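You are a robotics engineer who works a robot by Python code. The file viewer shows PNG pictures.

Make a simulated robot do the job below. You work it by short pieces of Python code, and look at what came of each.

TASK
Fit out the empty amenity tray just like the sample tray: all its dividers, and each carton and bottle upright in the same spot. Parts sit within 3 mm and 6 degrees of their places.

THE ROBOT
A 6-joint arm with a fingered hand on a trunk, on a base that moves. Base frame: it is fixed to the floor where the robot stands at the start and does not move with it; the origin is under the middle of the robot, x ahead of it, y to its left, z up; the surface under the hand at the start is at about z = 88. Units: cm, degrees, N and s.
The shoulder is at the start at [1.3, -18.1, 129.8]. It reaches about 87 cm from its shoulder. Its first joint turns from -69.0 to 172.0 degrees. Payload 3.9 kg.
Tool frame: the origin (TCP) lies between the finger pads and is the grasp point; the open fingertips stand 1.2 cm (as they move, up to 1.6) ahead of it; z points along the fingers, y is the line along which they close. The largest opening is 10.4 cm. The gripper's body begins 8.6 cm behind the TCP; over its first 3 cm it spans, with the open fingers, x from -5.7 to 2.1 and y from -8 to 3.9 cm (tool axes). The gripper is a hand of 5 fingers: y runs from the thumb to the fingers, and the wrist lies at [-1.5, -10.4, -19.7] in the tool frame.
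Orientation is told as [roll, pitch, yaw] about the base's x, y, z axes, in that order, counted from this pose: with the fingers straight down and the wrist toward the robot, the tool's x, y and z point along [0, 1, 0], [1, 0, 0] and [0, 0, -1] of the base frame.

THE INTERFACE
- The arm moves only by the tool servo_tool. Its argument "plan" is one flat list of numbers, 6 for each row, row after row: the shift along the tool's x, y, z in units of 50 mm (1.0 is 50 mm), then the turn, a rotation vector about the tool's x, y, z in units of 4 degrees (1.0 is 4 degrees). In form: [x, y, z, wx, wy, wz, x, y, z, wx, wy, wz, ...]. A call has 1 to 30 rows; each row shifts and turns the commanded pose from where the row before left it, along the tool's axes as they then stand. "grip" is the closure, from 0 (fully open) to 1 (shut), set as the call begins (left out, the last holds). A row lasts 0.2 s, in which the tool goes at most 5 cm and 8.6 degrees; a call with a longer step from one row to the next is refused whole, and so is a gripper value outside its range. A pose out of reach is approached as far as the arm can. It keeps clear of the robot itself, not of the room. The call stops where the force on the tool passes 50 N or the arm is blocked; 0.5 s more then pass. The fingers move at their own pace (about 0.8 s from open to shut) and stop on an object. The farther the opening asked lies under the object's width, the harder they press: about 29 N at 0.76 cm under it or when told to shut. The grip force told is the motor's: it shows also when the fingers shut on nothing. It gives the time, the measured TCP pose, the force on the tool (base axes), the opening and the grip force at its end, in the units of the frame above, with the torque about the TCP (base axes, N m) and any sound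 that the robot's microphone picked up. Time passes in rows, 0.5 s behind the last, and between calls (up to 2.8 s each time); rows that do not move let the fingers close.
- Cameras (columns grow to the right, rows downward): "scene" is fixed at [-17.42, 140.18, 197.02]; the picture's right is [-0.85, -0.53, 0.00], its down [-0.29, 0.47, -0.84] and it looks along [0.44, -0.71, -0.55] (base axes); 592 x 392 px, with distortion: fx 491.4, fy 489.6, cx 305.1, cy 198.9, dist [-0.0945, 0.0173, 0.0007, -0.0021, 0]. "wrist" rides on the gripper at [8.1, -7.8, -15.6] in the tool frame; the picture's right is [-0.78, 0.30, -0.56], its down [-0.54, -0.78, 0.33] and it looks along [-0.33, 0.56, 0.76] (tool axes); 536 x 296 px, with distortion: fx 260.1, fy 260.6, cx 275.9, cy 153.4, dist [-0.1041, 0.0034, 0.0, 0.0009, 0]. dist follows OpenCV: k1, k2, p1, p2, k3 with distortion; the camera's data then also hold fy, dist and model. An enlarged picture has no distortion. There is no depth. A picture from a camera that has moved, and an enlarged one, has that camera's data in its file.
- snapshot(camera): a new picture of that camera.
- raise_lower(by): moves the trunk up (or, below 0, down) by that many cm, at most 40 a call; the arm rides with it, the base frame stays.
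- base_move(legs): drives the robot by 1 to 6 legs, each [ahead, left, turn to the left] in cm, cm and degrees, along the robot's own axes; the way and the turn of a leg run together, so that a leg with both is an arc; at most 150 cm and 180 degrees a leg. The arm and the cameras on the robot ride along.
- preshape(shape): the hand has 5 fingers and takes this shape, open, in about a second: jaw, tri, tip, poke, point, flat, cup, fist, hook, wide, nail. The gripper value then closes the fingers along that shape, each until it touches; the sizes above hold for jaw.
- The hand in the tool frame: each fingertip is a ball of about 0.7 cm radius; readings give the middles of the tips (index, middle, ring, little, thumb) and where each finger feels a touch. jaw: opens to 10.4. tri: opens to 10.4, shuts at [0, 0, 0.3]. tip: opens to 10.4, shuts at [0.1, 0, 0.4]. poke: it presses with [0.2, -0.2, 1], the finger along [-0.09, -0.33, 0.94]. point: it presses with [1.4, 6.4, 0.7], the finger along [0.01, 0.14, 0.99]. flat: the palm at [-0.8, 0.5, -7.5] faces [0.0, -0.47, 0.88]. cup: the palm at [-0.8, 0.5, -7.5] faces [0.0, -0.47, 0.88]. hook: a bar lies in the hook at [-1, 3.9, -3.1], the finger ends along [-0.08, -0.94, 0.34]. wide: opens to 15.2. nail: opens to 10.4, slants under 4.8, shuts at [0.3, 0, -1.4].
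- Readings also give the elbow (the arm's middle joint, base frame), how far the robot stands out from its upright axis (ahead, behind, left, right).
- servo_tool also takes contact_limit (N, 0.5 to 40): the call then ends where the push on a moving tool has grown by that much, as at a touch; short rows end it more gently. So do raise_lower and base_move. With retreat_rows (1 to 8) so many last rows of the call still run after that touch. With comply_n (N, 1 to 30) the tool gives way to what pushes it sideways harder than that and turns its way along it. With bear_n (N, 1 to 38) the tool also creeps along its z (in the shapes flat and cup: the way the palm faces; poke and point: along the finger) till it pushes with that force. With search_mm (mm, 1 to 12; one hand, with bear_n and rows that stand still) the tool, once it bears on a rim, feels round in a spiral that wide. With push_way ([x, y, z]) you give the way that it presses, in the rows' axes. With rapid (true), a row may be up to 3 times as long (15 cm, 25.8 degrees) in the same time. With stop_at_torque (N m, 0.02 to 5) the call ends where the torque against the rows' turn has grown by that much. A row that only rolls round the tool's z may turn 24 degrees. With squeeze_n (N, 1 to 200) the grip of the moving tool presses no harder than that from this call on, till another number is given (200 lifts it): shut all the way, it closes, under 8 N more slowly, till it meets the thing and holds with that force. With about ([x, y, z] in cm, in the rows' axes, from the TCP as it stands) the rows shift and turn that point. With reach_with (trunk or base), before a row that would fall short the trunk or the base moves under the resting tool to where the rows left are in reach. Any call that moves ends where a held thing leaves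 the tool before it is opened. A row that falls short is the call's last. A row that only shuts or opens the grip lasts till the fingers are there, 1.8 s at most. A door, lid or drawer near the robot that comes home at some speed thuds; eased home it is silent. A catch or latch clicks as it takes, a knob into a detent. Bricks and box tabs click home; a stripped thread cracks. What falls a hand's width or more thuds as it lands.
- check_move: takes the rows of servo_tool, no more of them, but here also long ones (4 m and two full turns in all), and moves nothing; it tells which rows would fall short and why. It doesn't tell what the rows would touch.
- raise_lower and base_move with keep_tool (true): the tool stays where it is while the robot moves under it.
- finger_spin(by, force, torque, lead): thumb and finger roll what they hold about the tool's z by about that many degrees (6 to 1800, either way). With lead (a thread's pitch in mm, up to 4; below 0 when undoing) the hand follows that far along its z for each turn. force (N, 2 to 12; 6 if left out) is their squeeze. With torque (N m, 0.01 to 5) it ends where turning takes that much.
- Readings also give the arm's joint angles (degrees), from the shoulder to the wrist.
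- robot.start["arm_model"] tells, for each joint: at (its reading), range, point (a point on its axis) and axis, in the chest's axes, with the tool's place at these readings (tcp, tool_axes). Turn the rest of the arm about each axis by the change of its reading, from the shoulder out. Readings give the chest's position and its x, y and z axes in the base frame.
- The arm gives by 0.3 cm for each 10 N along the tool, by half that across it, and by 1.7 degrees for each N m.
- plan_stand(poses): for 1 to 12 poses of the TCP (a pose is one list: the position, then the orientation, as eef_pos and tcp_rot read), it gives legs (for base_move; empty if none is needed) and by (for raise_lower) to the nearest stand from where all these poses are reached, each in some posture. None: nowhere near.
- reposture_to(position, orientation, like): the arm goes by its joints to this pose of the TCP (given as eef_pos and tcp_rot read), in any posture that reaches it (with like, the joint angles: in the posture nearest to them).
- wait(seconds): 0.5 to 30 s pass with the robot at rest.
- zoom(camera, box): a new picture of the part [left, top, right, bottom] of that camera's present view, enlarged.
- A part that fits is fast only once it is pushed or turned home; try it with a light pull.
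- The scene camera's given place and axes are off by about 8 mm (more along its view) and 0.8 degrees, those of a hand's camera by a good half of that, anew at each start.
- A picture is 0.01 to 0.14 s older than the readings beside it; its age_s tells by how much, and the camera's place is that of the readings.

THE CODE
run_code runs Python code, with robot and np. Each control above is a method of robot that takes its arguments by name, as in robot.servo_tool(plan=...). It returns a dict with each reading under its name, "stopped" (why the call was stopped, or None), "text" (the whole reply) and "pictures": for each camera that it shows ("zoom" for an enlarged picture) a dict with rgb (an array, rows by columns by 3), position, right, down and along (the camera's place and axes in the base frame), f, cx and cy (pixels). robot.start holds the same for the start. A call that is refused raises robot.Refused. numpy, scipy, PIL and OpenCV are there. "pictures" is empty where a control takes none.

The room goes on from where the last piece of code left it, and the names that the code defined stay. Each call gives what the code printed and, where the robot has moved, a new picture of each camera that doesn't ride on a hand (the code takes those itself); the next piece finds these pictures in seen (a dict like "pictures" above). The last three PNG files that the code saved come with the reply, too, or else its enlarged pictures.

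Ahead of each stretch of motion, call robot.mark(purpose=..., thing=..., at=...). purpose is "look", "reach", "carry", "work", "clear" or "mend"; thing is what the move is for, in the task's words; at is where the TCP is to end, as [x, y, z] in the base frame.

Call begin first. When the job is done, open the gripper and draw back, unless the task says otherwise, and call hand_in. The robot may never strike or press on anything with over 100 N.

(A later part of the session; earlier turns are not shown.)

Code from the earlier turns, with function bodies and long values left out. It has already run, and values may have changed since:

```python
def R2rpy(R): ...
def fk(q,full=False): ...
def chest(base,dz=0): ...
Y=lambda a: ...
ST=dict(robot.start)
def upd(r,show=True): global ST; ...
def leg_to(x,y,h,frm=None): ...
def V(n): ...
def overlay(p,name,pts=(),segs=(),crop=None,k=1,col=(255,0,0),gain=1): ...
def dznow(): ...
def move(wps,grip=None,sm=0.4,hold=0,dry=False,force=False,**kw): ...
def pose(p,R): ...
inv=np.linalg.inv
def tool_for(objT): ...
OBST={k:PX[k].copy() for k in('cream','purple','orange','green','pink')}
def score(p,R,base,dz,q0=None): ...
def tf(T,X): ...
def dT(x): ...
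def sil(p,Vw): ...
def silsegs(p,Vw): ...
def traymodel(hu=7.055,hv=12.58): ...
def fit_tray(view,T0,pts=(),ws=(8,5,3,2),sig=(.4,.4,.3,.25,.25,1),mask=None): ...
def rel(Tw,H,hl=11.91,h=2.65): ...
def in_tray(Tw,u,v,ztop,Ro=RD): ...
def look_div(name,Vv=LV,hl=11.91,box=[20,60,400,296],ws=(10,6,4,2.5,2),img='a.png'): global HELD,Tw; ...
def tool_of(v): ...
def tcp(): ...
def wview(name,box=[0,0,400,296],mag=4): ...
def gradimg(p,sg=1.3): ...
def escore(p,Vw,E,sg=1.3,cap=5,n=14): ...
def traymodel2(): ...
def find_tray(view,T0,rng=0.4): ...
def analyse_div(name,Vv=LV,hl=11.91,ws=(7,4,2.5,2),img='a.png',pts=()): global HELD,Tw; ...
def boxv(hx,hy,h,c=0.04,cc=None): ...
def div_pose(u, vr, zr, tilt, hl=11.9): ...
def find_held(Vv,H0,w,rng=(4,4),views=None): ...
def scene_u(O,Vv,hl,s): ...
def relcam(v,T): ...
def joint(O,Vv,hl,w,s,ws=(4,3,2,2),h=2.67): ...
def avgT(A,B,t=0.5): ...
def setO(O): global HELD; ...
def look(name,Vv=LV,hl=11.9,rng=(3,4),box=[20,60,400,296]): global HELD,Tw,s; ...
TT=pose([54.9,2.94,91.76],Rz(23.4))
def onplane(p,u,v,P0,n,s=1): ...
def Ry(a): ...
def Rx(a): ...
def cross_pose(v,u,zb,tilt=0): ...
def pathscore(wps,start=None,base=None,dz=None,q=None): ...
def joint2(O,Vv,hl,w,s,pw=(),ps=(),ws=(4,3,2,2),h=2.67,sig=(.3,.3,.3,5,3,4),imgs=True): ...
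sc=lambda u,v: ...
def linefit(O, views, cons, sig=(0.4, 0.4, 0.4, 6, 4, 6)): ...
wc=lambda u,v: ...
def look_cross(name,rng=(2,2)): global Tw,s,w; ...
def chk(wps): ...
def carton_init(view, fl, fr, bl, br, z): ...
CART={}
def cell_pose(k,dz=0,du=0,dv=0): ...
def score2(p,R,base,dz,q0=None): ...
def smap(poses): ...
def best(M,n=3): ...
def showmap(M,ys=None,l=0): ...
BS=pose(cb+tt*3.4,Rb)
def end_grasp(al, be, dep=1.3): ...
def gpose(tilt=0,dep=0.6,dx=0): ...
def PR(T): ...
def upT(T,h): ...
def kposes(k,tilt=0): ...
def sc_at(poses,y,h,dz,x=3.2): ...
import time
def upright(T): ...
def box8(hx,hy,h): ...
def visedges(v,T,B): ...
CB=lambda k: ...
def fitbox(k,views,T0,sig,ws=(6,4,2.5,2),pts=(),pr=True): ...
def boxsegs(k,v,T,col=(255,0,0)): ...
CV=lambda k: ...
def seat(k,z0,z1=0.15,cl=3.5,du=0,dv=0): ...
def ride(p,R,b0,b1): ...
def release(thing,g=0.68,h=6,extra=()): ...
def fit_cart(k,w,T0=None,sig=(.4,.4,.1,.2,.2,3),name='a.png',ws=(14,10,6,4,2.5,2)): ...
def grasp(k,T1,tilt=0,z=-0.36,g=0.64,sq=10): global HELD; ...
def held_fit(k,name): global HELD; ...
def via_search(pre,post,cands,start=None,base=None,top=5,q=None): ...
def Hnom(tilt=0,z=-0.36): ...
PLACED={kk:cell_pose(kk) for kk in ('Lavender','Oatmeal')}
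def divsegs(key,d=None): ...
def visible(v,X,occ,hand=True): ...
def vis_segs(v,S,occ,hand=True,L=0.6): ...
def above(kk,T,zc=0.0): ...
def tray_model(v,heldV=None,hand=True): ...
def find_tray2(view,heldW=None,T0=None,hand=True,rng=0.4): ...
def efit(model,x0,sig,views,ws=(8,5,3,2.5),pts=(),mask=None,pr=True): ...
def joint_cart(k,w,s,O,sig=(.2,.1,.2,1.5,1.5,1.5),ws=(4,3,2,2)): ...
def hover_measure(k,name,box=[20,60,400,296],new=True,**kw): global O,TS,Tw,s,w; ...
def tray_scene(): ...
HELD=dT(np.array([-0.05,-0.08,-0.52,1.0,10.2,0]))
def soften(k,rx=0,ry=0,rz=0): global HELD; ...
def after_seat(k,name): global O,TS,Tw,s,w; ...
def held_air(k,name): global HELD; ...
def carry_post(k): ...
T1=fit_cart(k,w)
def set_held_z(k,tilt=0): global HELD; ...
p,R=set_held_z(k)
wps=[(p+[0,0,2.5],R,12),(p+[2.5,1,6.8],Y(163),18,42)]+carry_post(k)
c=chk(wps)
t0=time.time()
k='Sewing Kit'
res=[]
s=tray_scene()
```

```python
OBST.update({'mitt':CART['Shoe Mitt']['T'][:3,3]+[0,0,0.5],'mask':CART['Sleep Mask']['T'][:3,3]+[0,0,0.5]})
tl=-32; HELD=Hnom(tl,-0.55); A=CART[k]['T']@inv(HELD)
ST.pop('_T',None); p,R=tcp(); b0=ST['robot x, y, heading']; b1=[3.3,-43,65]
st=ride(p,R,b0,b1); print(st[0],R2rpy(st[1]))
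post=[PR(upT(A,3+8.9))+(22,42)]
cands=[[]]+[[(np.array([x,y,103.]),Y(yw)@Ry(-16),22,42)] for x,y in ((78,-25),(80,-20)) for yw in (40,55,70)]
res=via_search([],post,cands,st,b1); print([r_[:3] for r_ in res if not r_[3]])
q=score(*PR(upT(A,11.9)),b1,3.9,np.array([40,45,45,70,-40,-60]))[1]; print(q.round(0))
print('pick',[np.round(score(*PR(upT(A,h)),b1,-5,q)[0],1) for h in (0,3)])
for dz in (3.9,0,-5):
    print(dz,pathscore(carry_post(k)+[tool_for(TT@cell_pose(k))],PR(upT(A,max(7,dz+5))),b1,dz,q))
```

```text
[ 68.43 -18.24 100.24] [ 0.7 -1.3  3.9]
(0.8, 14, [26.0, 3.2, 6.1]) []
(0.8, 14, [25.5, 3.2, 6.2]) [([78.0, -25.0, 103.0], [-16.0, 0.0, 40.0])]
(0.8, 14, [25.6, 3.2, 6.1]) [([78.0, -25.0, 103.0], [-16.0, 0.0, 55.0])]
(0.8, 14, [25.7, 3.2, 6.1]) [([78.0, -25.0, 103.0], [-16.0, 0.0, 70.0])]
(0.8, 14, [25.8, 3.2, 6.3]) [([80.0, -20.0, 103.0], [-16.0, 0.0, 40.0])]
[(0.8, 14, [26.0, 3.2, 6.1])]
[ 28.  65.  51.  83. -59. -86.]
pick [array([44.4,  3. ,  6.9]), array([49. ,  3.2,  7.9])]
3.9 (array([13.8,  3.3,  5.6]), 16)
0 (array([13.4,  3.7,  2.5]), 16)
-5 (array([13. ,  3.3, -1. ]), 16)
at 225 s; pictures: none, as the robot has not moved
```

```python
robot.mark(purpose="reach",thing="Sewing Kit carton",at=list(map(float,A[:3,3])))
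r=upd(robot.base_move(legs=[leg_to(3.5,-43,65)])); b1=ST['robot x, y, heading']
print('pick',[np.round(score(*PR(upT(A,h)),b1,-5,q)[0],1) for h in (0,3)])
c=chk(post); print(c,pathscore(post)); assert c.startswith('every') and pathscore(post)[0].min()>2.3
r=move(post,grip=0.55)
r=upd(robot.raise_lower(by=-8.7)); print(r['text'][:0],dznow())
wview('W53',[60,60,400,296]); w=V('W53'); T1=fit_cart(k,w)
```

```text
stop None t 227.1 p [68.66, -18.57, 100.29] rot [0.8, -1.1, 3.8] F [0.2, -0.1, -0.5] M [0.03, -0.02, 0.01] gap 3.23 gf 0.2
   q [23.1, 26.3, 0.0, 90.1, -6.2, -91.4, 54.1] base [3.37, -42.91, 64.5] trunk [-43.9, 1.8] {}
pick [array([44.4,  3. ,  6.8]), array([49. ,  3.3,  7.7])]
every row is in reach (array([26. ,  3.3,  6.1]), 14)
rows 14 min margin 26 at 0, max dq 21, lowest elbow [ 40.25 -43.89 107.94] end q [ 29.  64.  51.  82. -59. -86.]
stop None t 231.1 p [88.92, -33.41, 105.1] rot [-32.1, -0.6, 98.9] F [0.2, 0.1, 0.0] M [0.0, -0.01, -0.02] gap 4.66 gf 0.0
   q [22.3, 67.3, 0.0, 58.1, 84.8, -56.1, -80.8] base [3.37, -42.91, 64.5] trunk [-43.9, 1.8] {}
   err [-0.18 -0.18  0.1 ] [-0.23 -0.13 -0.15]
stop None t 232.8 p [88.99, -33.52, 96.55] rot [-32.0, -0.7, 98.8] F [0.7, 0.5, -0.3] M [0.0, -0.02, -0.01] gap 4.66 gf 0.1
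   q [19.9, 69.7, 0.0, 59.8, 88.6, -54.2, -80.4] base [3.37, -42.91, 64.5] trunk [-35.2, 10.5] {}
 -4.8
fit [(114, 0.13, 1.0)] []
coarse [0.48 0.24 0.  ] dx [-0.12  0.03  0.05 -0.27 -0.16  0.25] T [ 88.43 -33.15  93.52] [-0.2 -0.3 98.3] pic-eef [0.09 0.07 0.07]
at 233 s; pictures: scene, a.png
```

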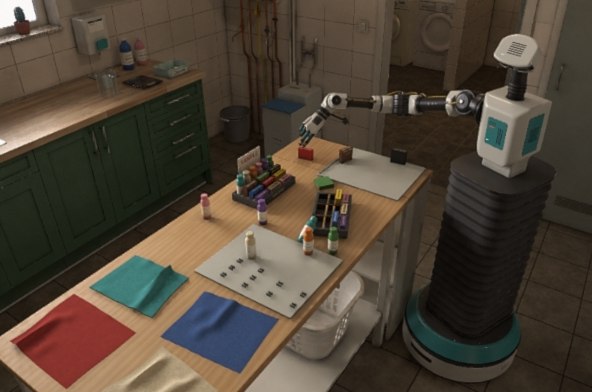

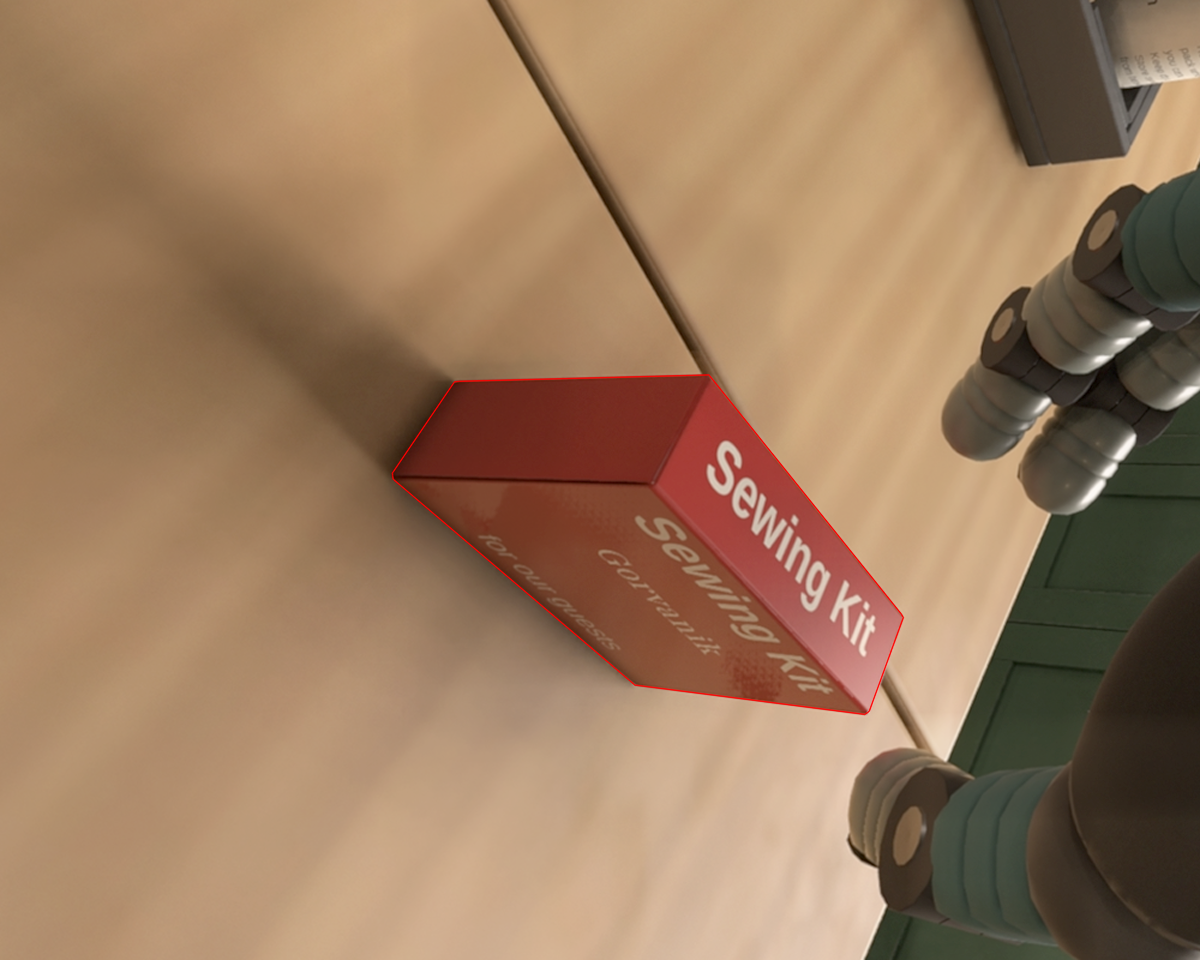

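```python
T1u=upright(T1); HELD=pose([0,-0.08,0],np.eye(3))@inv(gpose(tl,dep=0.88)); A=T1u@inv(HELD)
r=move([PR(A)+(8,)],grip=0.64)
r=upd(robot.servo_tool(plan=[0]*6,grip=1.0,squeeze_n=10)); print(r['touch']); assert 1.1<r['finger_gap']<2.3
ST.pop('_T',None); p,R=tcp(); print('dz',p[2]-(A[2,3]+0.05))
robot.mark(purpose="carry",thing="Sewing Kit carton",at=list(map(float,tool_for(TT@cell_pose(k))[0])))
r=upd(robot.raise_lower(by=8.7)); print(dznow())
wview('W54',[60,60,400,296]); w=V('W54'); Tt=pose(*tcp())
x=efit(lambda x:(tf(Tt@HELD@dT(x),CV(k)),None),np.zeros(6),(.2,.1,.15,1.5,2,2),[w],ws=(14,10,6,4,2.5,2)); print(x.round(2)); H=HELD@dT(x)
overlay(w,'a.png',segs=silsegs(w,tf(Tt@H,CV(k))),gain=1.4,crop=(450,300,1350,1000),k=1.2); ST.pop('_T',None)
post=carry_post(k); print(chk(post),pathscore(post))
```

```text
rows 5 min margin 42 at 0, max dq 8, lowest elbow [ 50.56 -54.26 112.63] end q [ 24.  63.  53.  83. -55. -85.]
stop None t 234.2 p [88.3, -33.01, 92.75] rot [-32.2, 0.0, 98.4] F [-0.7, -0.1, -1.1] M [-0.01, 0.01, -0.02] gap 3.66 gf 0.0
   q [17.0, 66.8, 0.0, 60.4, 86.5, -50.5, -80.3] base [3.37, -42.91, 64.5] trunk [-35.2, 10.5] {}
   err [ 0.04  0.08 -0.15] [ 0.03 -0.2   0.13]
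stop None t 235.6 p [88.28, -33.0, 92.77] rot [-32.2, 0.0, 98.4] F [0.0, -0.2, 0.0] M [0.03, 0.02, 0.0] gap 1.62 gf 8.1
   q [17.0, 66.8, 0.0, 60.4, 86.5, -50.5, -80.3] base [3.37, -42.91, 64.5] trunk [-35.2, 10.5] {'touch': [[0.9, 0.59, 0.42], None, None, None, [0.05, -1.32, 0.27]]}
[[0.9, 0.59, 0.42], None, None, None, [0.05, -1.32, 0.27]]
dz -0.17647803076609136
stop None t 237.2 p [88.17, -33.0, 101.13] rot [-32.1, 0.2, 98.5] F [0.1, -0.6, -0.7] M [-0.04, -0.01, -0.02] gap 1.62 gf 10.0
   q [18.6, 65.2, 0.0, 59.0, 84.0, -52.1, -80.6] base [3.37, -42.91, 64.5] trunk [-43.9, 1.8] {'touch': [[0.9, 0.79, 0.36], [-0.92, 0.67, 0.27], None, None, [-0.05, -1.17, 0.29]]}
3.9000000000000004
fit [(96, 0.3, 0.97)] []
[-0.03  0.04 -0.24  1.23 -0.51  1.89]
every row is in reach (array([13.1,  4.2,  5.5]), 15)
at 237 s; pictures: scene, a.png
```

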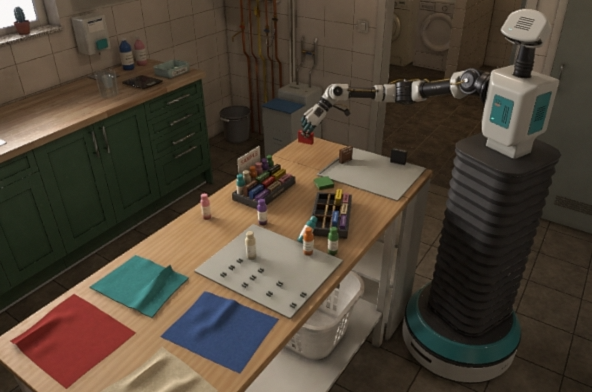

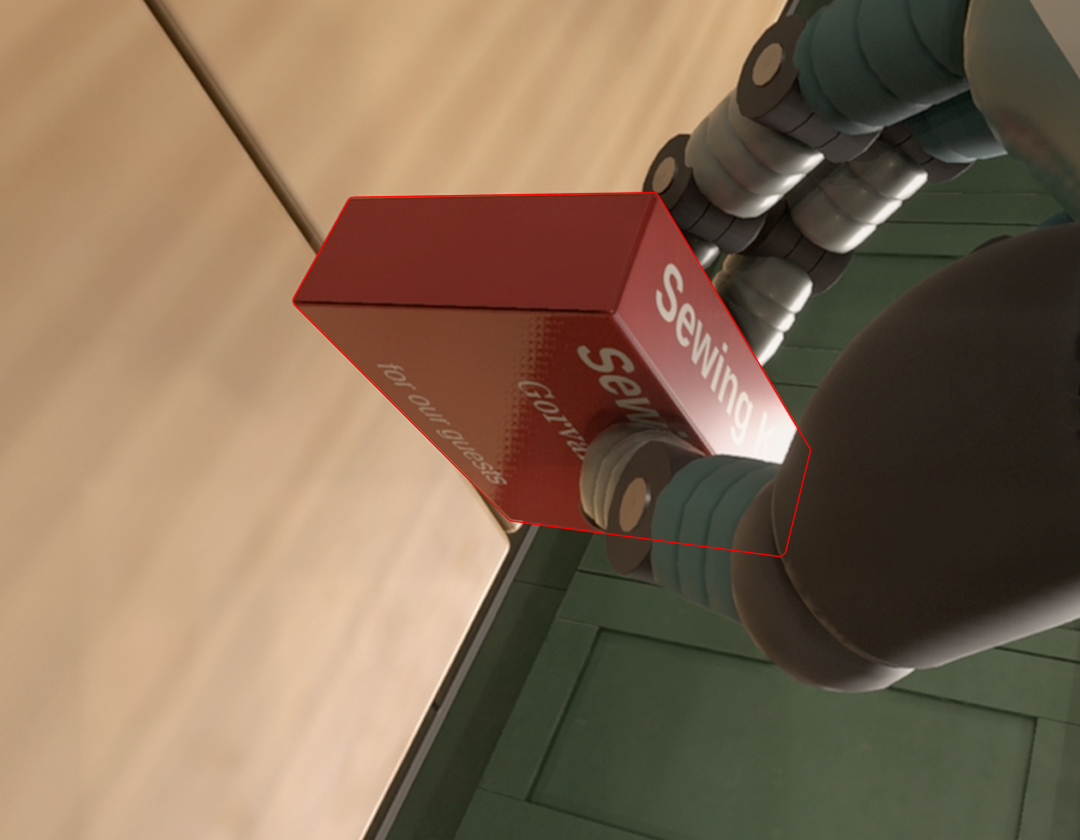

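```python
HELD=H
def carry_post(k,h1=3.4,h0=1.0):
    return [tool_for(TT@cell_pose(k,dz=2.68+h1))+(22,42),tool_for(TT@cell_pose(k,dz=2.68+h0))+(7,)]
post=carry_post(k,4.8,1.3); c=chk(post); print(c,pathscore(post)); assert c.startswith('every')
r=move(post)
hover_measure(k,'W55')
```

```text
every row is in reach (array([12.7,  4.2,  5.5]), 16)
rows 16 min margin 13 at 13, max dq 22, lowest elbow [ 34.95 -36.9  106.84] end q [ 52. -10.  32. -54. -80.  44.]
stop None t 241.4 p [52.88, 2.22, 97.96] rot [-31.2, -1.1, 25.3] F [0.2, 0.6, -0.3] M [0.0, 0.01, -0.01] gap 1.61 gf 10.2
   q [52.6, -10.5, 0.0, 33.1, -54.4, -81.5, 43.4] base [3.37, -42.91, 64.5] trunk [-43.9, 1.8] {'touch': [[0.77, 0.65, 0.3], [-0.88, 0.65, 0.3], None, None, [-0.12, -1.23, 0.31]]}
   err [-0.02 -0.07  0.31] [0.22 0.26 0.02]
tray moved by (u,v,yaw) [ 0.    0.04 -0.03]
tray 3.69 [54.86  2.99 91.81] [-0.03  0.12 23.48] 32
fit [(97, 0.19, 0.82), (49, 0.65, 0.73)] []
slide 0.0 d [-0.03 -0.09 -0.  ] | +end bottom [-0.25  3.43  1.63]  -end bottom [-0.01 -3.56  1.47]  top mid [-0.16 -0.18  7.  ]
held [-0.65 -0.13 -0.62] [ 0.8 32.5 -0.4]
at 241 s; pictures: scene, a.png, b.png
```

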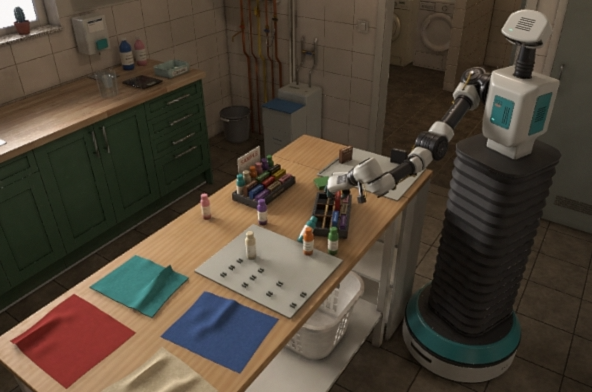

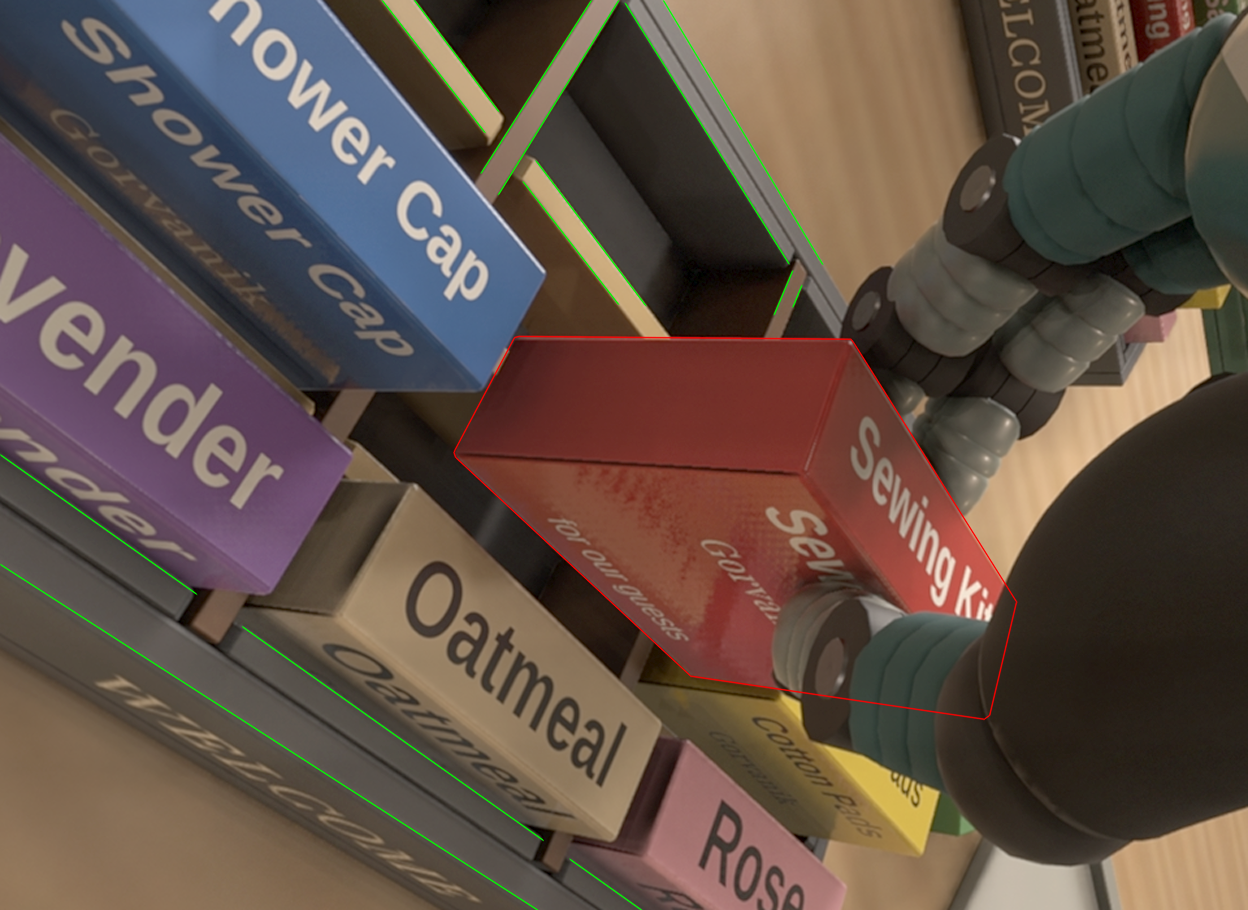

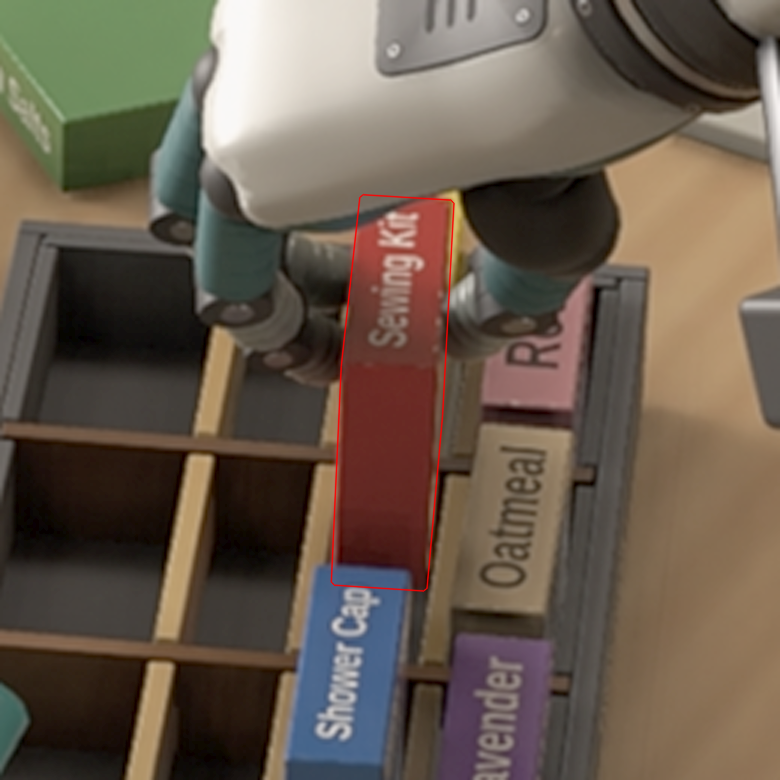

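```python
soften(k,rz=0.6)
r=seat(k,0.95,0.42)
d=after_seat(k,'W56')
```

```text
rows 9 min margin 2 at 8, max dq 5, lowest elbow [ 26.92 -21.94 116.53] end q [ 59.  -9.  12. -56. -74.  55.]
stop stopped in row 7: the force on the tool changed by as much as was asked; the commanded pose now lies on the row's line, as far along as the tool got t 243.3 p [53.16, 2.47, 96.3] rot [-32.4, -1.1, 24.1] F [-0.4, -0.4, 1.7] M [-0.01, 0.01, 0.01] gap 1.62 gf 10.5
   q [56.4, -10.0, 0.0, 22.3, -55.2, -79.0, 49.4] base [3.37, -42.91, 64.5] trunk [-43.6, 2.1] {'touch': [[0.79, 0.7, 0.26], [-0.93, 0.66, 0.24], None, None, [-0.03, -1.15, 0.29]]}
   err [0.21 0.08 2.17] [ 0.26 -0.31  0.19]
[[0.79, 0.7, 0.26], [-0.93, 0.66, 0.24], None, None, [-0.03, -1.15, 0.29]]
tray moved by (u,v,yaw) [ 0.    0.03 -0.03]
tray 3.59 [54.77  3.04 91.81] [-0.08  0.24 23.4 ] 31
offset from seat [ 0.15 -0.18  2.58]
at 243 s; pictures: scene, a.png, b.png
```

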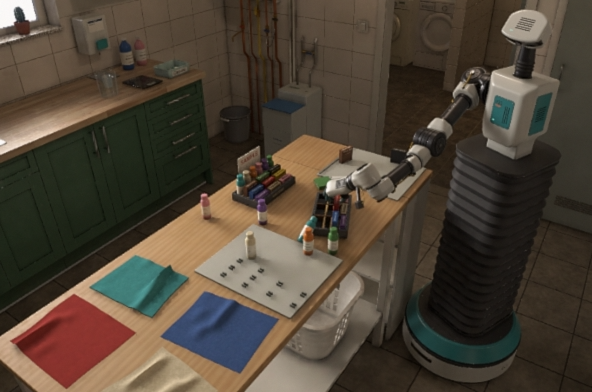

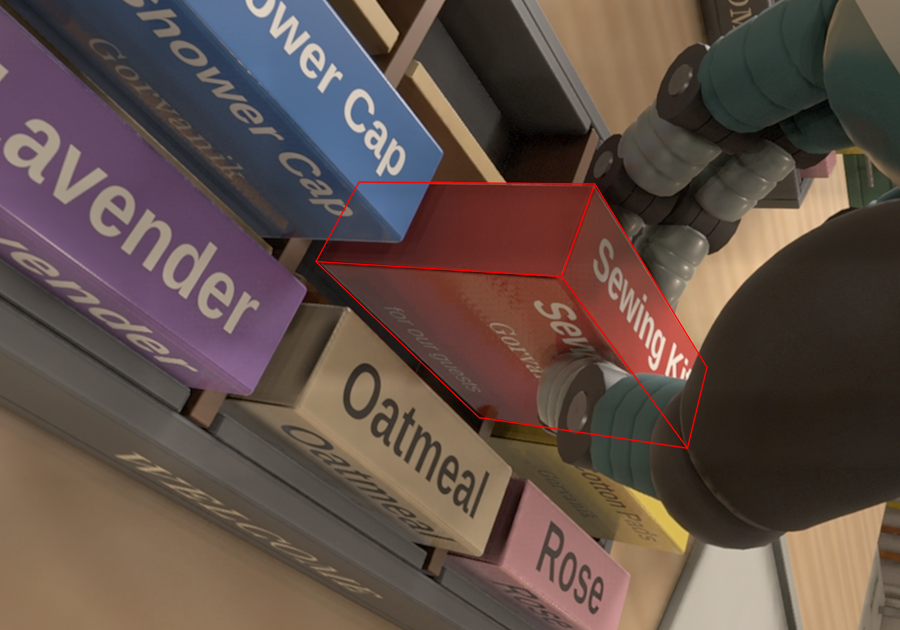

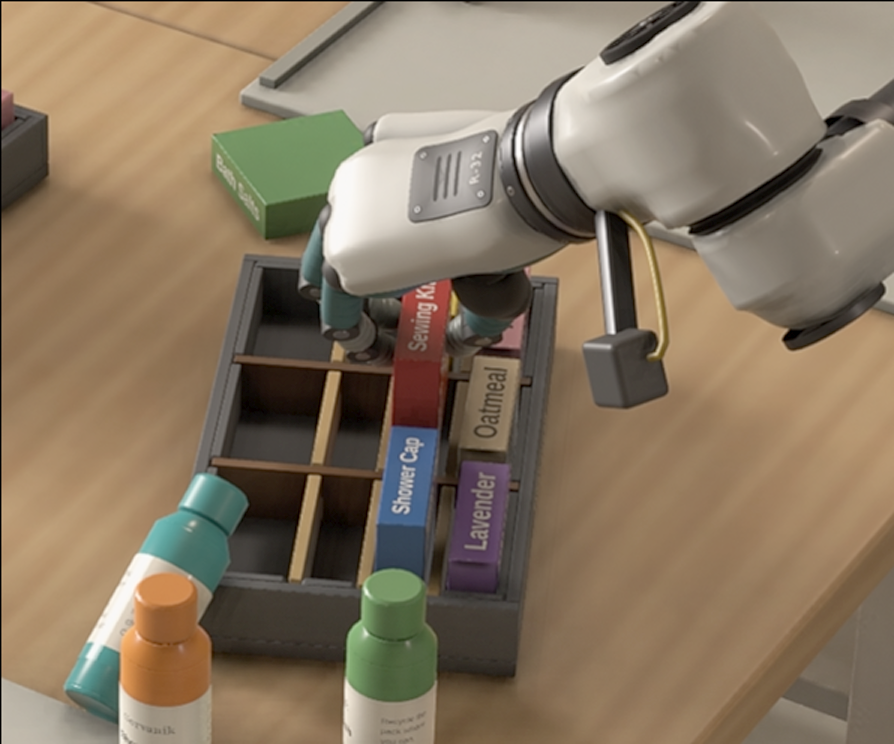

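```python
hover_measure(k,'W56',new=False)
```

```text
tray 3.59 [54.77  3.04 91.81] [-0.08  0.24 23.4 ] 31
fit [(84, 0.21, 0.8), (44, 0.62, 0.84)] []
slide 0.16 d [-0.06  0.03  0.  ] | +end bottom [ 0.23  3.27 -0.1 ]  -end bottom [ 0.29 -3.73 -0.1 ]  top mid [ 0.18 -0.24  5.35]
held [-0.69 -0.1  -0.59] [ 0.5 32.4 -0. ]
at 243 s; pictures: a.png, b.png
```

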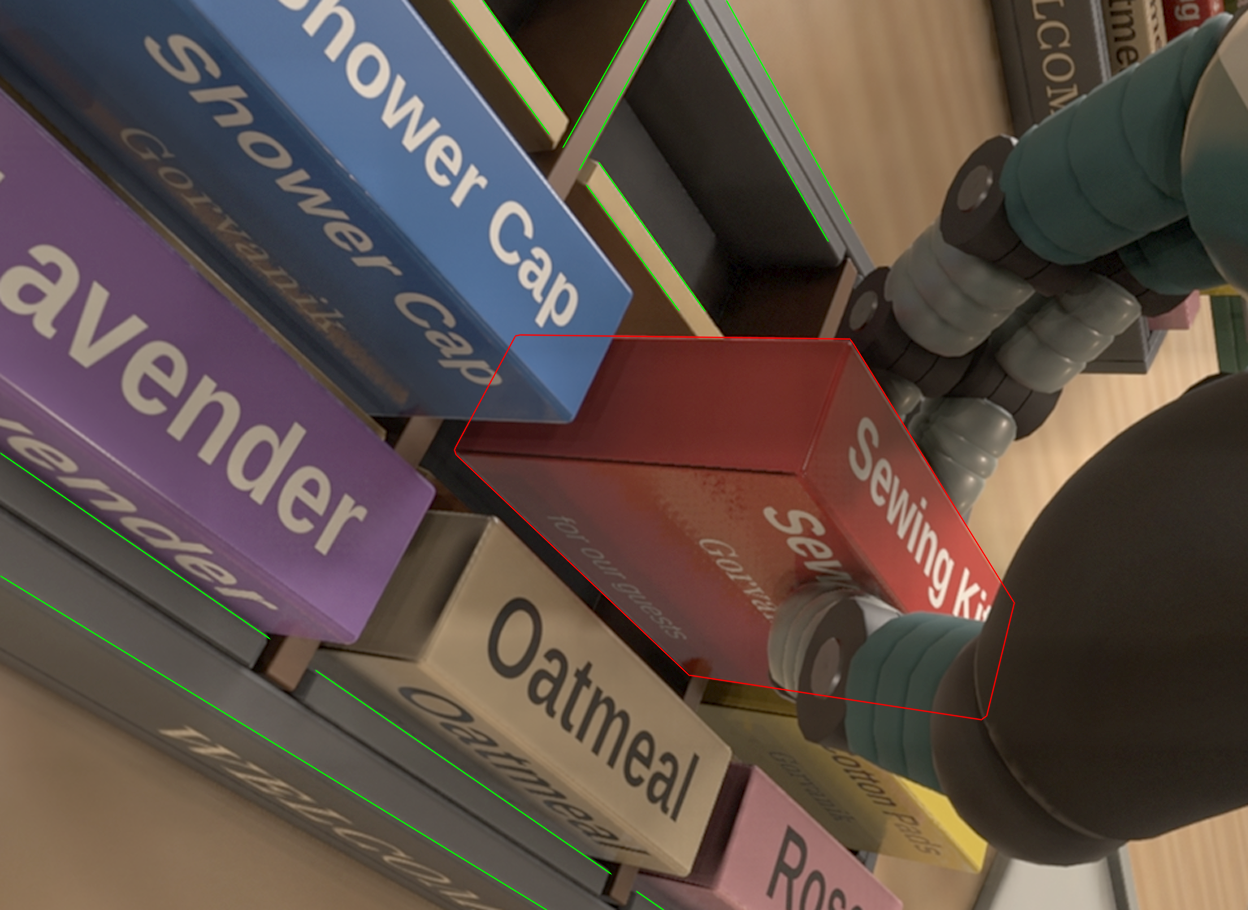

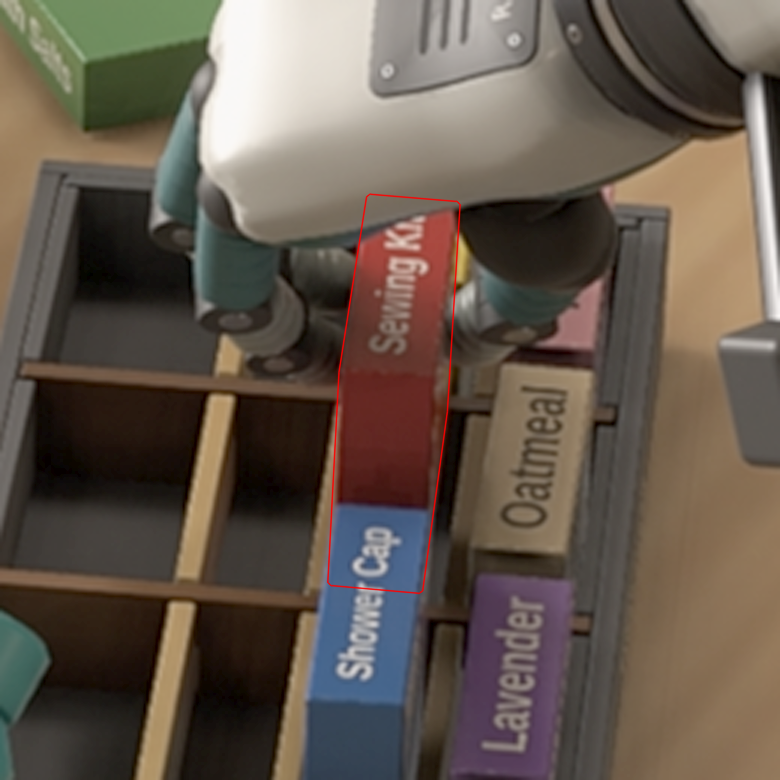

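```python
robot.mark(purpose="mend",thing="Sewing Kit carton",at=list(map(float,tool_for(TT@cell_pose(k))[0])))
p,R=tcp(); sh=TT[:3,:3]@np.array([-0.22,0.17,0.12])
r=move([(p+sh,R,1.5)],sm=0.2,force=True)
r=upd(robot.raise_lower(by=-2.3,contact_limit=3.5)); print(r['touch'])
d=after_seat(k,'W57')
```

```text
rows 3 min margin 13 at 2, max dq 1, lowest elbow [ 27.2  -21.35 117.34] end q [ 55. -10.  24. -55. -79.  48.]
stop None t 244.2 p [52.87, 2.42, 96.24] rot [-32.4, -1.1, 24.1] F [-0.3, -0.3, -0.7] M [0.0, 0.02, 0.01] gap 1.62 gf 10.2
   q [55.9, -10.4, 0.0, 23.2, -55.4, -79.4, 49.2] base [3.37, -42.91, 64.5] trunk [-43.6, 2.1] {'touch': [[0.78, 0.83, 0.31], [-0.85, 0.65, 0.24], None, None, [-0.02, -1.15, 0.25]]}
   err [ 0.05 -0.   -0.19] [ 0.05 -0.    0.09]
stop None t 246.5 p [52.76, 2.52, 94.11] rot [-32.7, -0.9, 24.0] F [1.0, 0.2, 1.8] M [-0.06, 0.06, -0.01] gap 1.62 gf 10.2
   q [56.5, -10.3, 0.0, 22.3, -55.3, -79.3, 49.5] base [3.37, -42.91, 64.5] trunk [-41.3, 4.4] {'touch': [[0.74, 0.81, 0.32], [-0.92, 0.84, 0.27], None, None, [0.03, -1.38, 0.54]]}
[[0.74, 0.81, 0.32], [-0.92, 0.84, 0.27], None, None, [0.03, -1.38, 0.54]]
tray moved by (u,v,yaw) [ 0.    0.04 -0.03]
tray 3.42 [54.86  2.96 91.72] [ 0.01  0.05 23.51] 23
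offset from seat [-0.09  0.03  0.51]
at 246 s; pictures: scene, a.png, b.png
```

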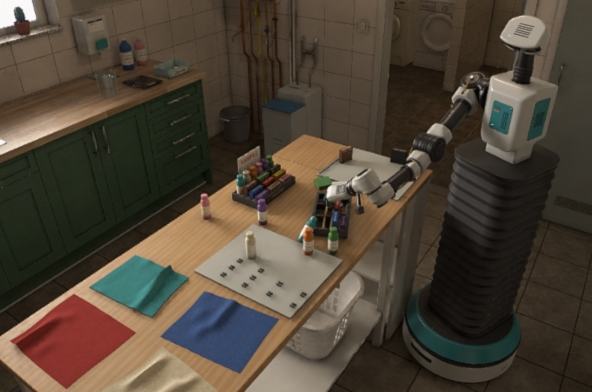

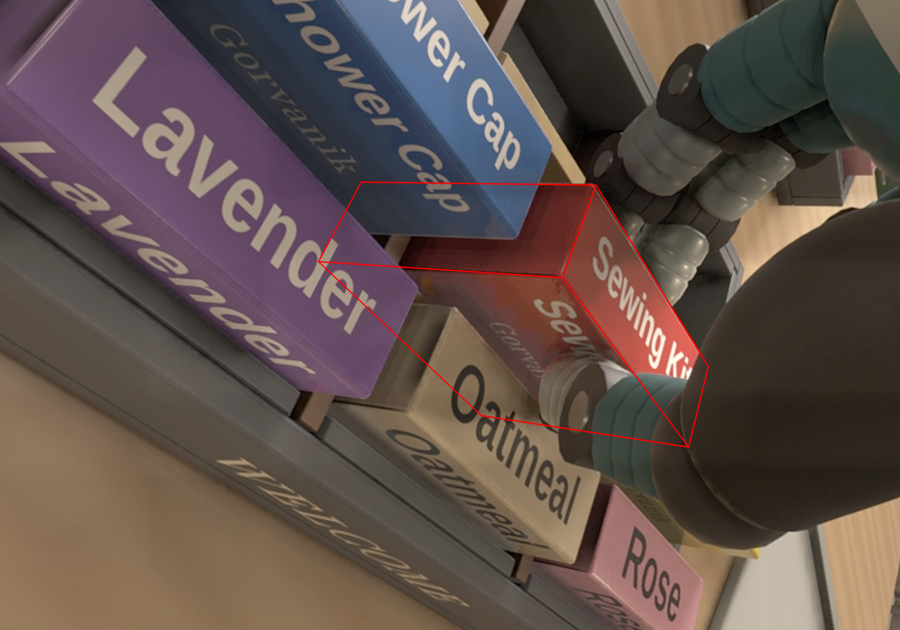

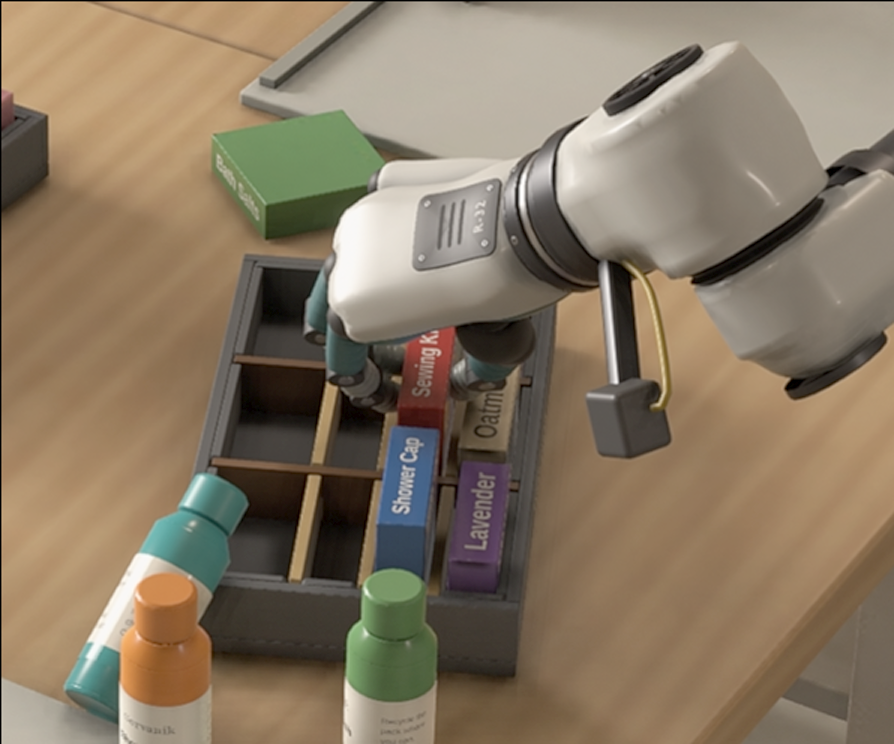

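```python
r=release('Sewing Kit carton',g=0.71,h=6); PLACED[k]=cell_pose(k)
s=tray_scene(); overlay(s,'b.png',gain=1.5,k=1.5)
k='Bath Salts'; print(BS.round(2))
vs=[V('W34'),V('W35'),V('W33'),s]
for v_ in vs[:2]+[s]:
    x=efit(lambda x:(tf(BS@dT(x),CV(k)),None),np.zeros(6),(.3,.05,.3,.2,3,.2),[v_],ws=(12,8,5,3,2) if v_ is not s else (5,3,2)); print(x.round(2))
x=efit(lambda x:(tf(BS@dT(x),CV(k)),None),np.zeros(6),(.3,.05,.3,.2,3,.2),[vs[0]],ws=(12,8,5,3,2)); BS1=BS@dT(x)
overlay(vs[0],'a.png',segs=silsegs(vs[0],tf(BS1,CV(k))),crop=(600,400,1400,1050),gain=1.4)
```

```text
rows 6 min margin 12 at 5, max dq 5, lowest elbow [ 26.96 -21.31 115.01] end q [ 55. -11.  35. -54. -87.  39.]
stop None t 248.8 p [52.88, 2.44, 100.18] rot [-32.4, -1.1, 24.0] F [-0.5, -0.4, -0.1] M [0.04, 0.01, -0.02] gap 3.01 gf 0.1
   q [55.5, -11.1, 0.0, 35.6, -54.6, -86.8, 39.8] base [3.37, -42.91, 64.5] trunk [-41.3, 4.4] {}
   err [ 0.12 -0.08  0.07] [ 0.36 -0.06  0.01]
tray moved by (u,v,yaw) [ 0.    0.04 -0.04]
[[  0.79   0.    -0.62  71.76]
 [ -0.62   0.    -0.79 -14.37]
 [  0.     1.    -0.    89.1 ]
 [  0.     0.     0.     1.  ]]
fit [(155, 0.4, 0.81)] []
[-0.21  0.04  0.05  0.32  0.18  0.1 ]
fit [(73, 0.32, 0.9)] []
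[ 0.01  0.02  0.08 -0.04 -0.43  0.14]
fit [(21, 0.46, 0.81)] []
[ 0.12  0.01  0.29 -0.01  0.72  0.04]
fit [(155, 0.4, 0.81)] []
at 249 s; pictures: scene, b.png, a.png
```

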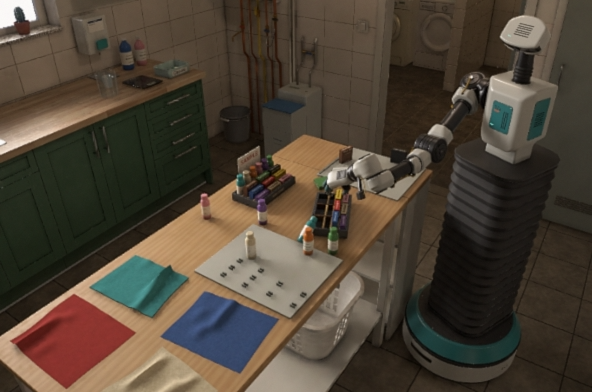

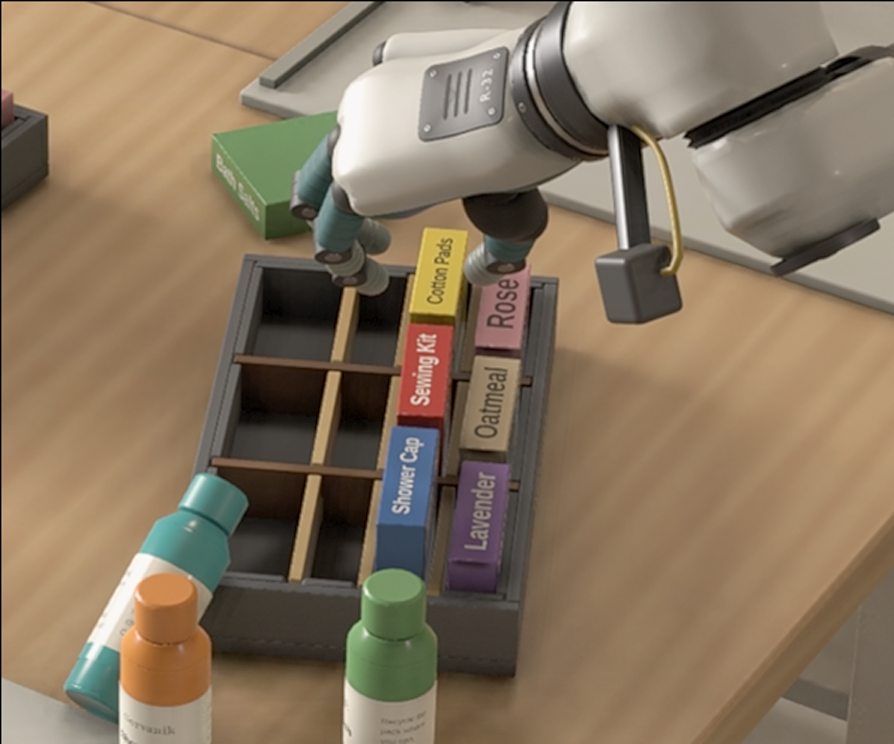

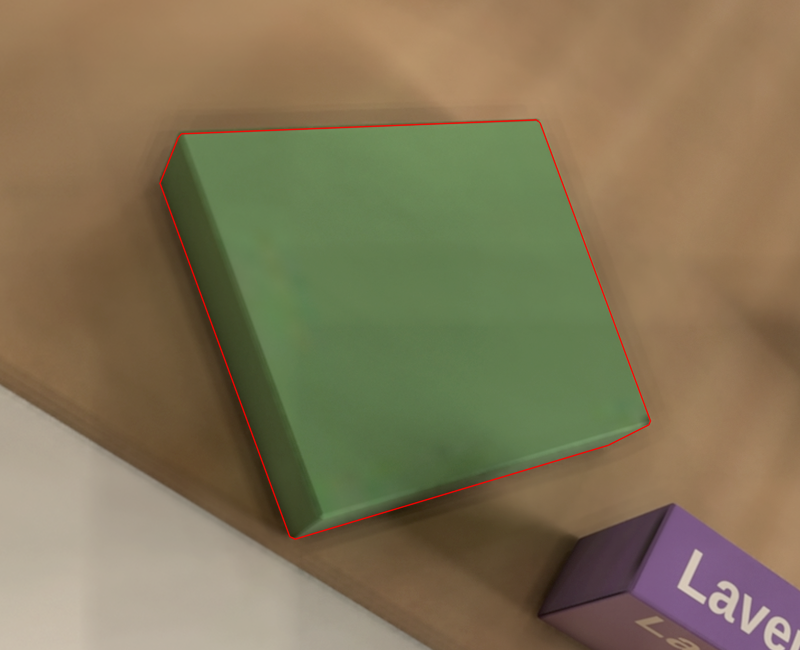

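```python
BS=BS@dT(np.array([-0.05,0,0.08,0,0,0])); CART['Bath Salts']={'T':BS,'h':6.8}
BOXES={'tray':(TT,[7.1,12.6],96.0),'sample':(pose([87.9,0.9,0],np.eye(3)),[7.3,12.7],96.0),'sample2':(pose([92.3,0.9,0],np.eye(3)),[2.9,12.7],99.7),'sign':(pose([95,0.9,0],np.eye(3)),[0.5,8],105.2),'table':(pose([70,0,0],np.eye(3)),[35.5,90],89.0)}
def ptclear(X):
    X=np.atleast_2d(X); d=np.full(len(X),99.)
    for T,hs,zt in BOXES.values():
        L=(X-T[:3,3])@T[:3,:3]; e=np.maximum(0,np.abs(L[:,:2])-hs); d=np.minimum(d,np.hypot(np.hypot(e[:,0],e[:,1]),np.maximum(0,X[:,2]-zt)))
    for o in OBST.values(): d=np.minimum(d,np.hypot(np.hypot(X[:,0]-o[0],X[:,1]-o[1]),np.maximum(0,X[:,2]-o[2]+1.2))-1.7)
    return d
def armclear(q,base,dz):
    c,Rc=chest(base,dz); f=fk(q,True); pts=f[2]@Rc.T+c; ax=f[3]@Rc.T
    w5=pts[3]+ax[3]*((pts[4]-pts[3])@ax[3])
    caps=[(pts[1],pts[2],5.5),(pts[2]-ax[2]*3,pts[2]+ax[2]*3,6.5),(pts[2],pts[3],6.),(pts[3],w5,5.),(w5,pts[4],5.5)]
    t=np.linspace(0,1,6)[:,None]; X=np.concatenate([a+(b-a)*t for a,b,r in caps]); rr=np.repeat([r for a,b,r in caps],6)
    return float((ptclear(X)-rr).min())
t0=time.time(); res=[]
for al in (44,50):
    G=end_grasp(al,0,1.3); A=BS@G; B=TT@cell_pose(k)@G
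    pk=[PR(A),PR(upT(A,6))]; pl=[PR(B),PR(upT(B,7))]
    for dz in (5.5,1.5):
        for y in range(-40,8,5):
            for h in range(50,101,10):
                a=sc_at(pk,y,h,dz,3.0); b=sc_at(pl,y,h,dz,3.0)
                res.append((al,dz,y,h,round(float(a),2),round(float(b),2)))
    print(al,A[:3,3].round(1),R2rpy(A[:3,:3]).round(0),B[:3,3].round(1),R2rpy(B[:3,:3]).round(0),'cam',tf(A,[8.1,-7.8,-15.6]).round(1),ptclear(tf(A,[8.1,-7.8,-15.6])))
    for dz in (5.5,1.5):
        print(' dz',dz)
        for y in range(-40,8,5): print('  ',y,' '.join(f'{max(r_[4],0):4.1f}/{max(r_[5],0):3.1f}' for r_ in res if r_[:3]==(al,dz,y)))
print(time.time()-t0)
```

```text
44 [ 71.  -15.3  89.3] [-46.   0. -38.] [55.7  3.3 94.8] [ 44.   0. 113.] cam [75.2  2.8 94.3] [5.32]
 dz 5.5
   -40  0.0/0.0  0.0/0.0  0.0/0.0  0.0/0.0  0.0/0.0  0.0/0.0
   -35  0.0/0.0  0.0/0.0  0.0/0.0  0.0/0.0  0.0/0.0  0.0/0.0
   -30  0.0/0.0  0.0/0.0  0.0/0.0  0.0/0.0  0.0/0.0  0.0/0.2
   -25  0.0/0.0  0.0/0.0  0.0/0.0  0.0/0.1  0.0/0.7  0.1/0.0
   -20  0.0/0.0  0.0/0.0  0.0/0.3  0.0/0.9  0.0/0.1  0.0/0.0
   -15  0.0/0.0  0.0/0.0  0.1/0.7  0.0/0.9  0.0/0.0  0.0/0.0
   -10  0.0/0.0  0.1/0.0  0.1/1.1  0.0/0.0  0.0/0.0  0.0/0.0
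   -5  0.0/0.0  0.1/0.2  0.1/1.0  0.0/0.0  0.0/0.0  0.0/0.0
   0  0.1/0.0  0.0/0.4  0.1/0.5  0.0/0.0  0.0/0.0  0.0/0.0
   5  0.0/0.0  0.1/0.6  0.0/0.0  0.0/0.0  0.0/0.0  0.0/0.0
 dz 1.5
   -40  0.0/0.0  0.0/0.0  0.0/0.0  0.0/0.0  0.0/0.0  0.0/0.0
   -35  0.0/0.0  0.0/0.0  0.0/0.0  0.0/0.0  0.0/0.0  0.0/0.0
   -30  0.0/0.0  0.0/0.0  0.0/0.0  0.0/0.0  0.0/0.6  0.0/0.0
   -25  0.0/0.0  0.0/0.0  0.0/0.0  0.0/0.9  0.0/0.6  0.0/0.0
   -20  0.0/0.0  0.0/0.0  0.1/0.3  0.0/1.1  0.0/0.0  0.0/0.0
   -15  0.0/0.0  0.1/0.0  0.0/0.8  0.0/0.5  0.0/0.0  0.0/0.0
   -10  0.0/0.0  0.0/0.0  0.0/1.2  0.0/0.0  0.0/0.0  0.0/0.0
   -5  0.0/0.0  0.0/0.2  0.0/0.6  0.0/0.0  0.0/0.0  0.0/0.0
   0  0.0/0.0  0.0/0.5  0.0/0.0  0.0/0.0  0.0/0.0  0.0/0.0
   5  0.0/0.0  0.0/0.9  0.0/0.0  0.0/0.0  0.0/0.0  0.0/0.0
50 [ 71.  -15.3  89.3] [-40.   0. -38.] [55.7  3.3 94.8] [ 50.   0. 113.] cam [74.8  2.3 96.1] [5.77]
 dz 5.5
   -40  0.0/0.0  0.0/0.0  0.0/0.0  0.0/0.0  0.0/0.0  0.0/0.0
   -35  0.0/0.0  0.0/0.0  0.0/0.0  0.0/0.0  0.0/0.0  0.0/0.0
   -30  0.0/0.0  0.0/0.0  0.0/0.0  0.0/0.0  0.0/0.0  0.3/0.0
   -25  0.0/0.0  0.0/0.0  0.0/0.0  0.2/0.0  0.2/0.0  0.0/0.0
   -20  0.0/0.0  0.0/0.0  0.2/0.0  0.0/0.0  0.3/0.6  0.0/0.0
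   -15  0.0/0.0  0.2/0.0  0.2/0.1  0.2/0.8  0.0/0.0  0.0/0.0
   -10  0.0/0.0  0.2/0.0  0.1/0.3  0.0/0.8  0.0/0.0  0.0/0.0
   -5  0.2/0.0  0.2/0.0  0.2/0.6  0.0/0.0  0.0/0.0  0.0/0.0
   0  0.3/0.0  0.2/0.0  0.2/0.9  0.0/0.0  0.0/0.0  0.0/0.0
   5  0.3/0.0  0.2/0.0  0.0/0.5  0.0/0.0  0.0/0.0  0.0/0.0
 dz 1.5
   -40  0.0/0.0  0.0/0.0  0.0/0.0  0.0/0.0  0.0/0.0  0.0/0.0
   -35  0.0/0.0  0.0/0.0  0.0/0.0  0.0/0.0  0.0/0.0  0.0/0.0
   -30  0.0/0.0  0.0/0.0  0.0/0.0  0.0/0.0  0.0/0.0  0.0/0.0
   -25  0.0/0.0  0.0/0.0  0.2/0.0  0.0/0.0  0.3/0.7  0.0/0.0
   -20  0.0/0.0  0.2/0.0  0.0/0.0  0.0/0.8  0.0/0.0  0.0/0.0
   -15  0.0/0.0  0.2/0.0  0.0/0.1  0.3/0.9  0.0/0.0  0.0/0.0
   -10  0.3/0.0  0.1/0.0  0.0/0.5  0.0/0.0  0.0/0.0  0.0/0.0
   -5  0.2/0.0  0.0/0.0  0.2/0.9  0.0/0.0  0.0/0.0  0.0/0.0
   0  0.1/0.0  0.1/0.0  0.0/0.4  0.0/0.0  0.0/0.0  0.0/0.0
   5  0.1/0.0  0.2/0.0  0.0/0.0  0.0/0.0  0.0/0.0  0.0/0.0
4.08912992477417
at 249 s; pictures: none, as the robot has not moved
```

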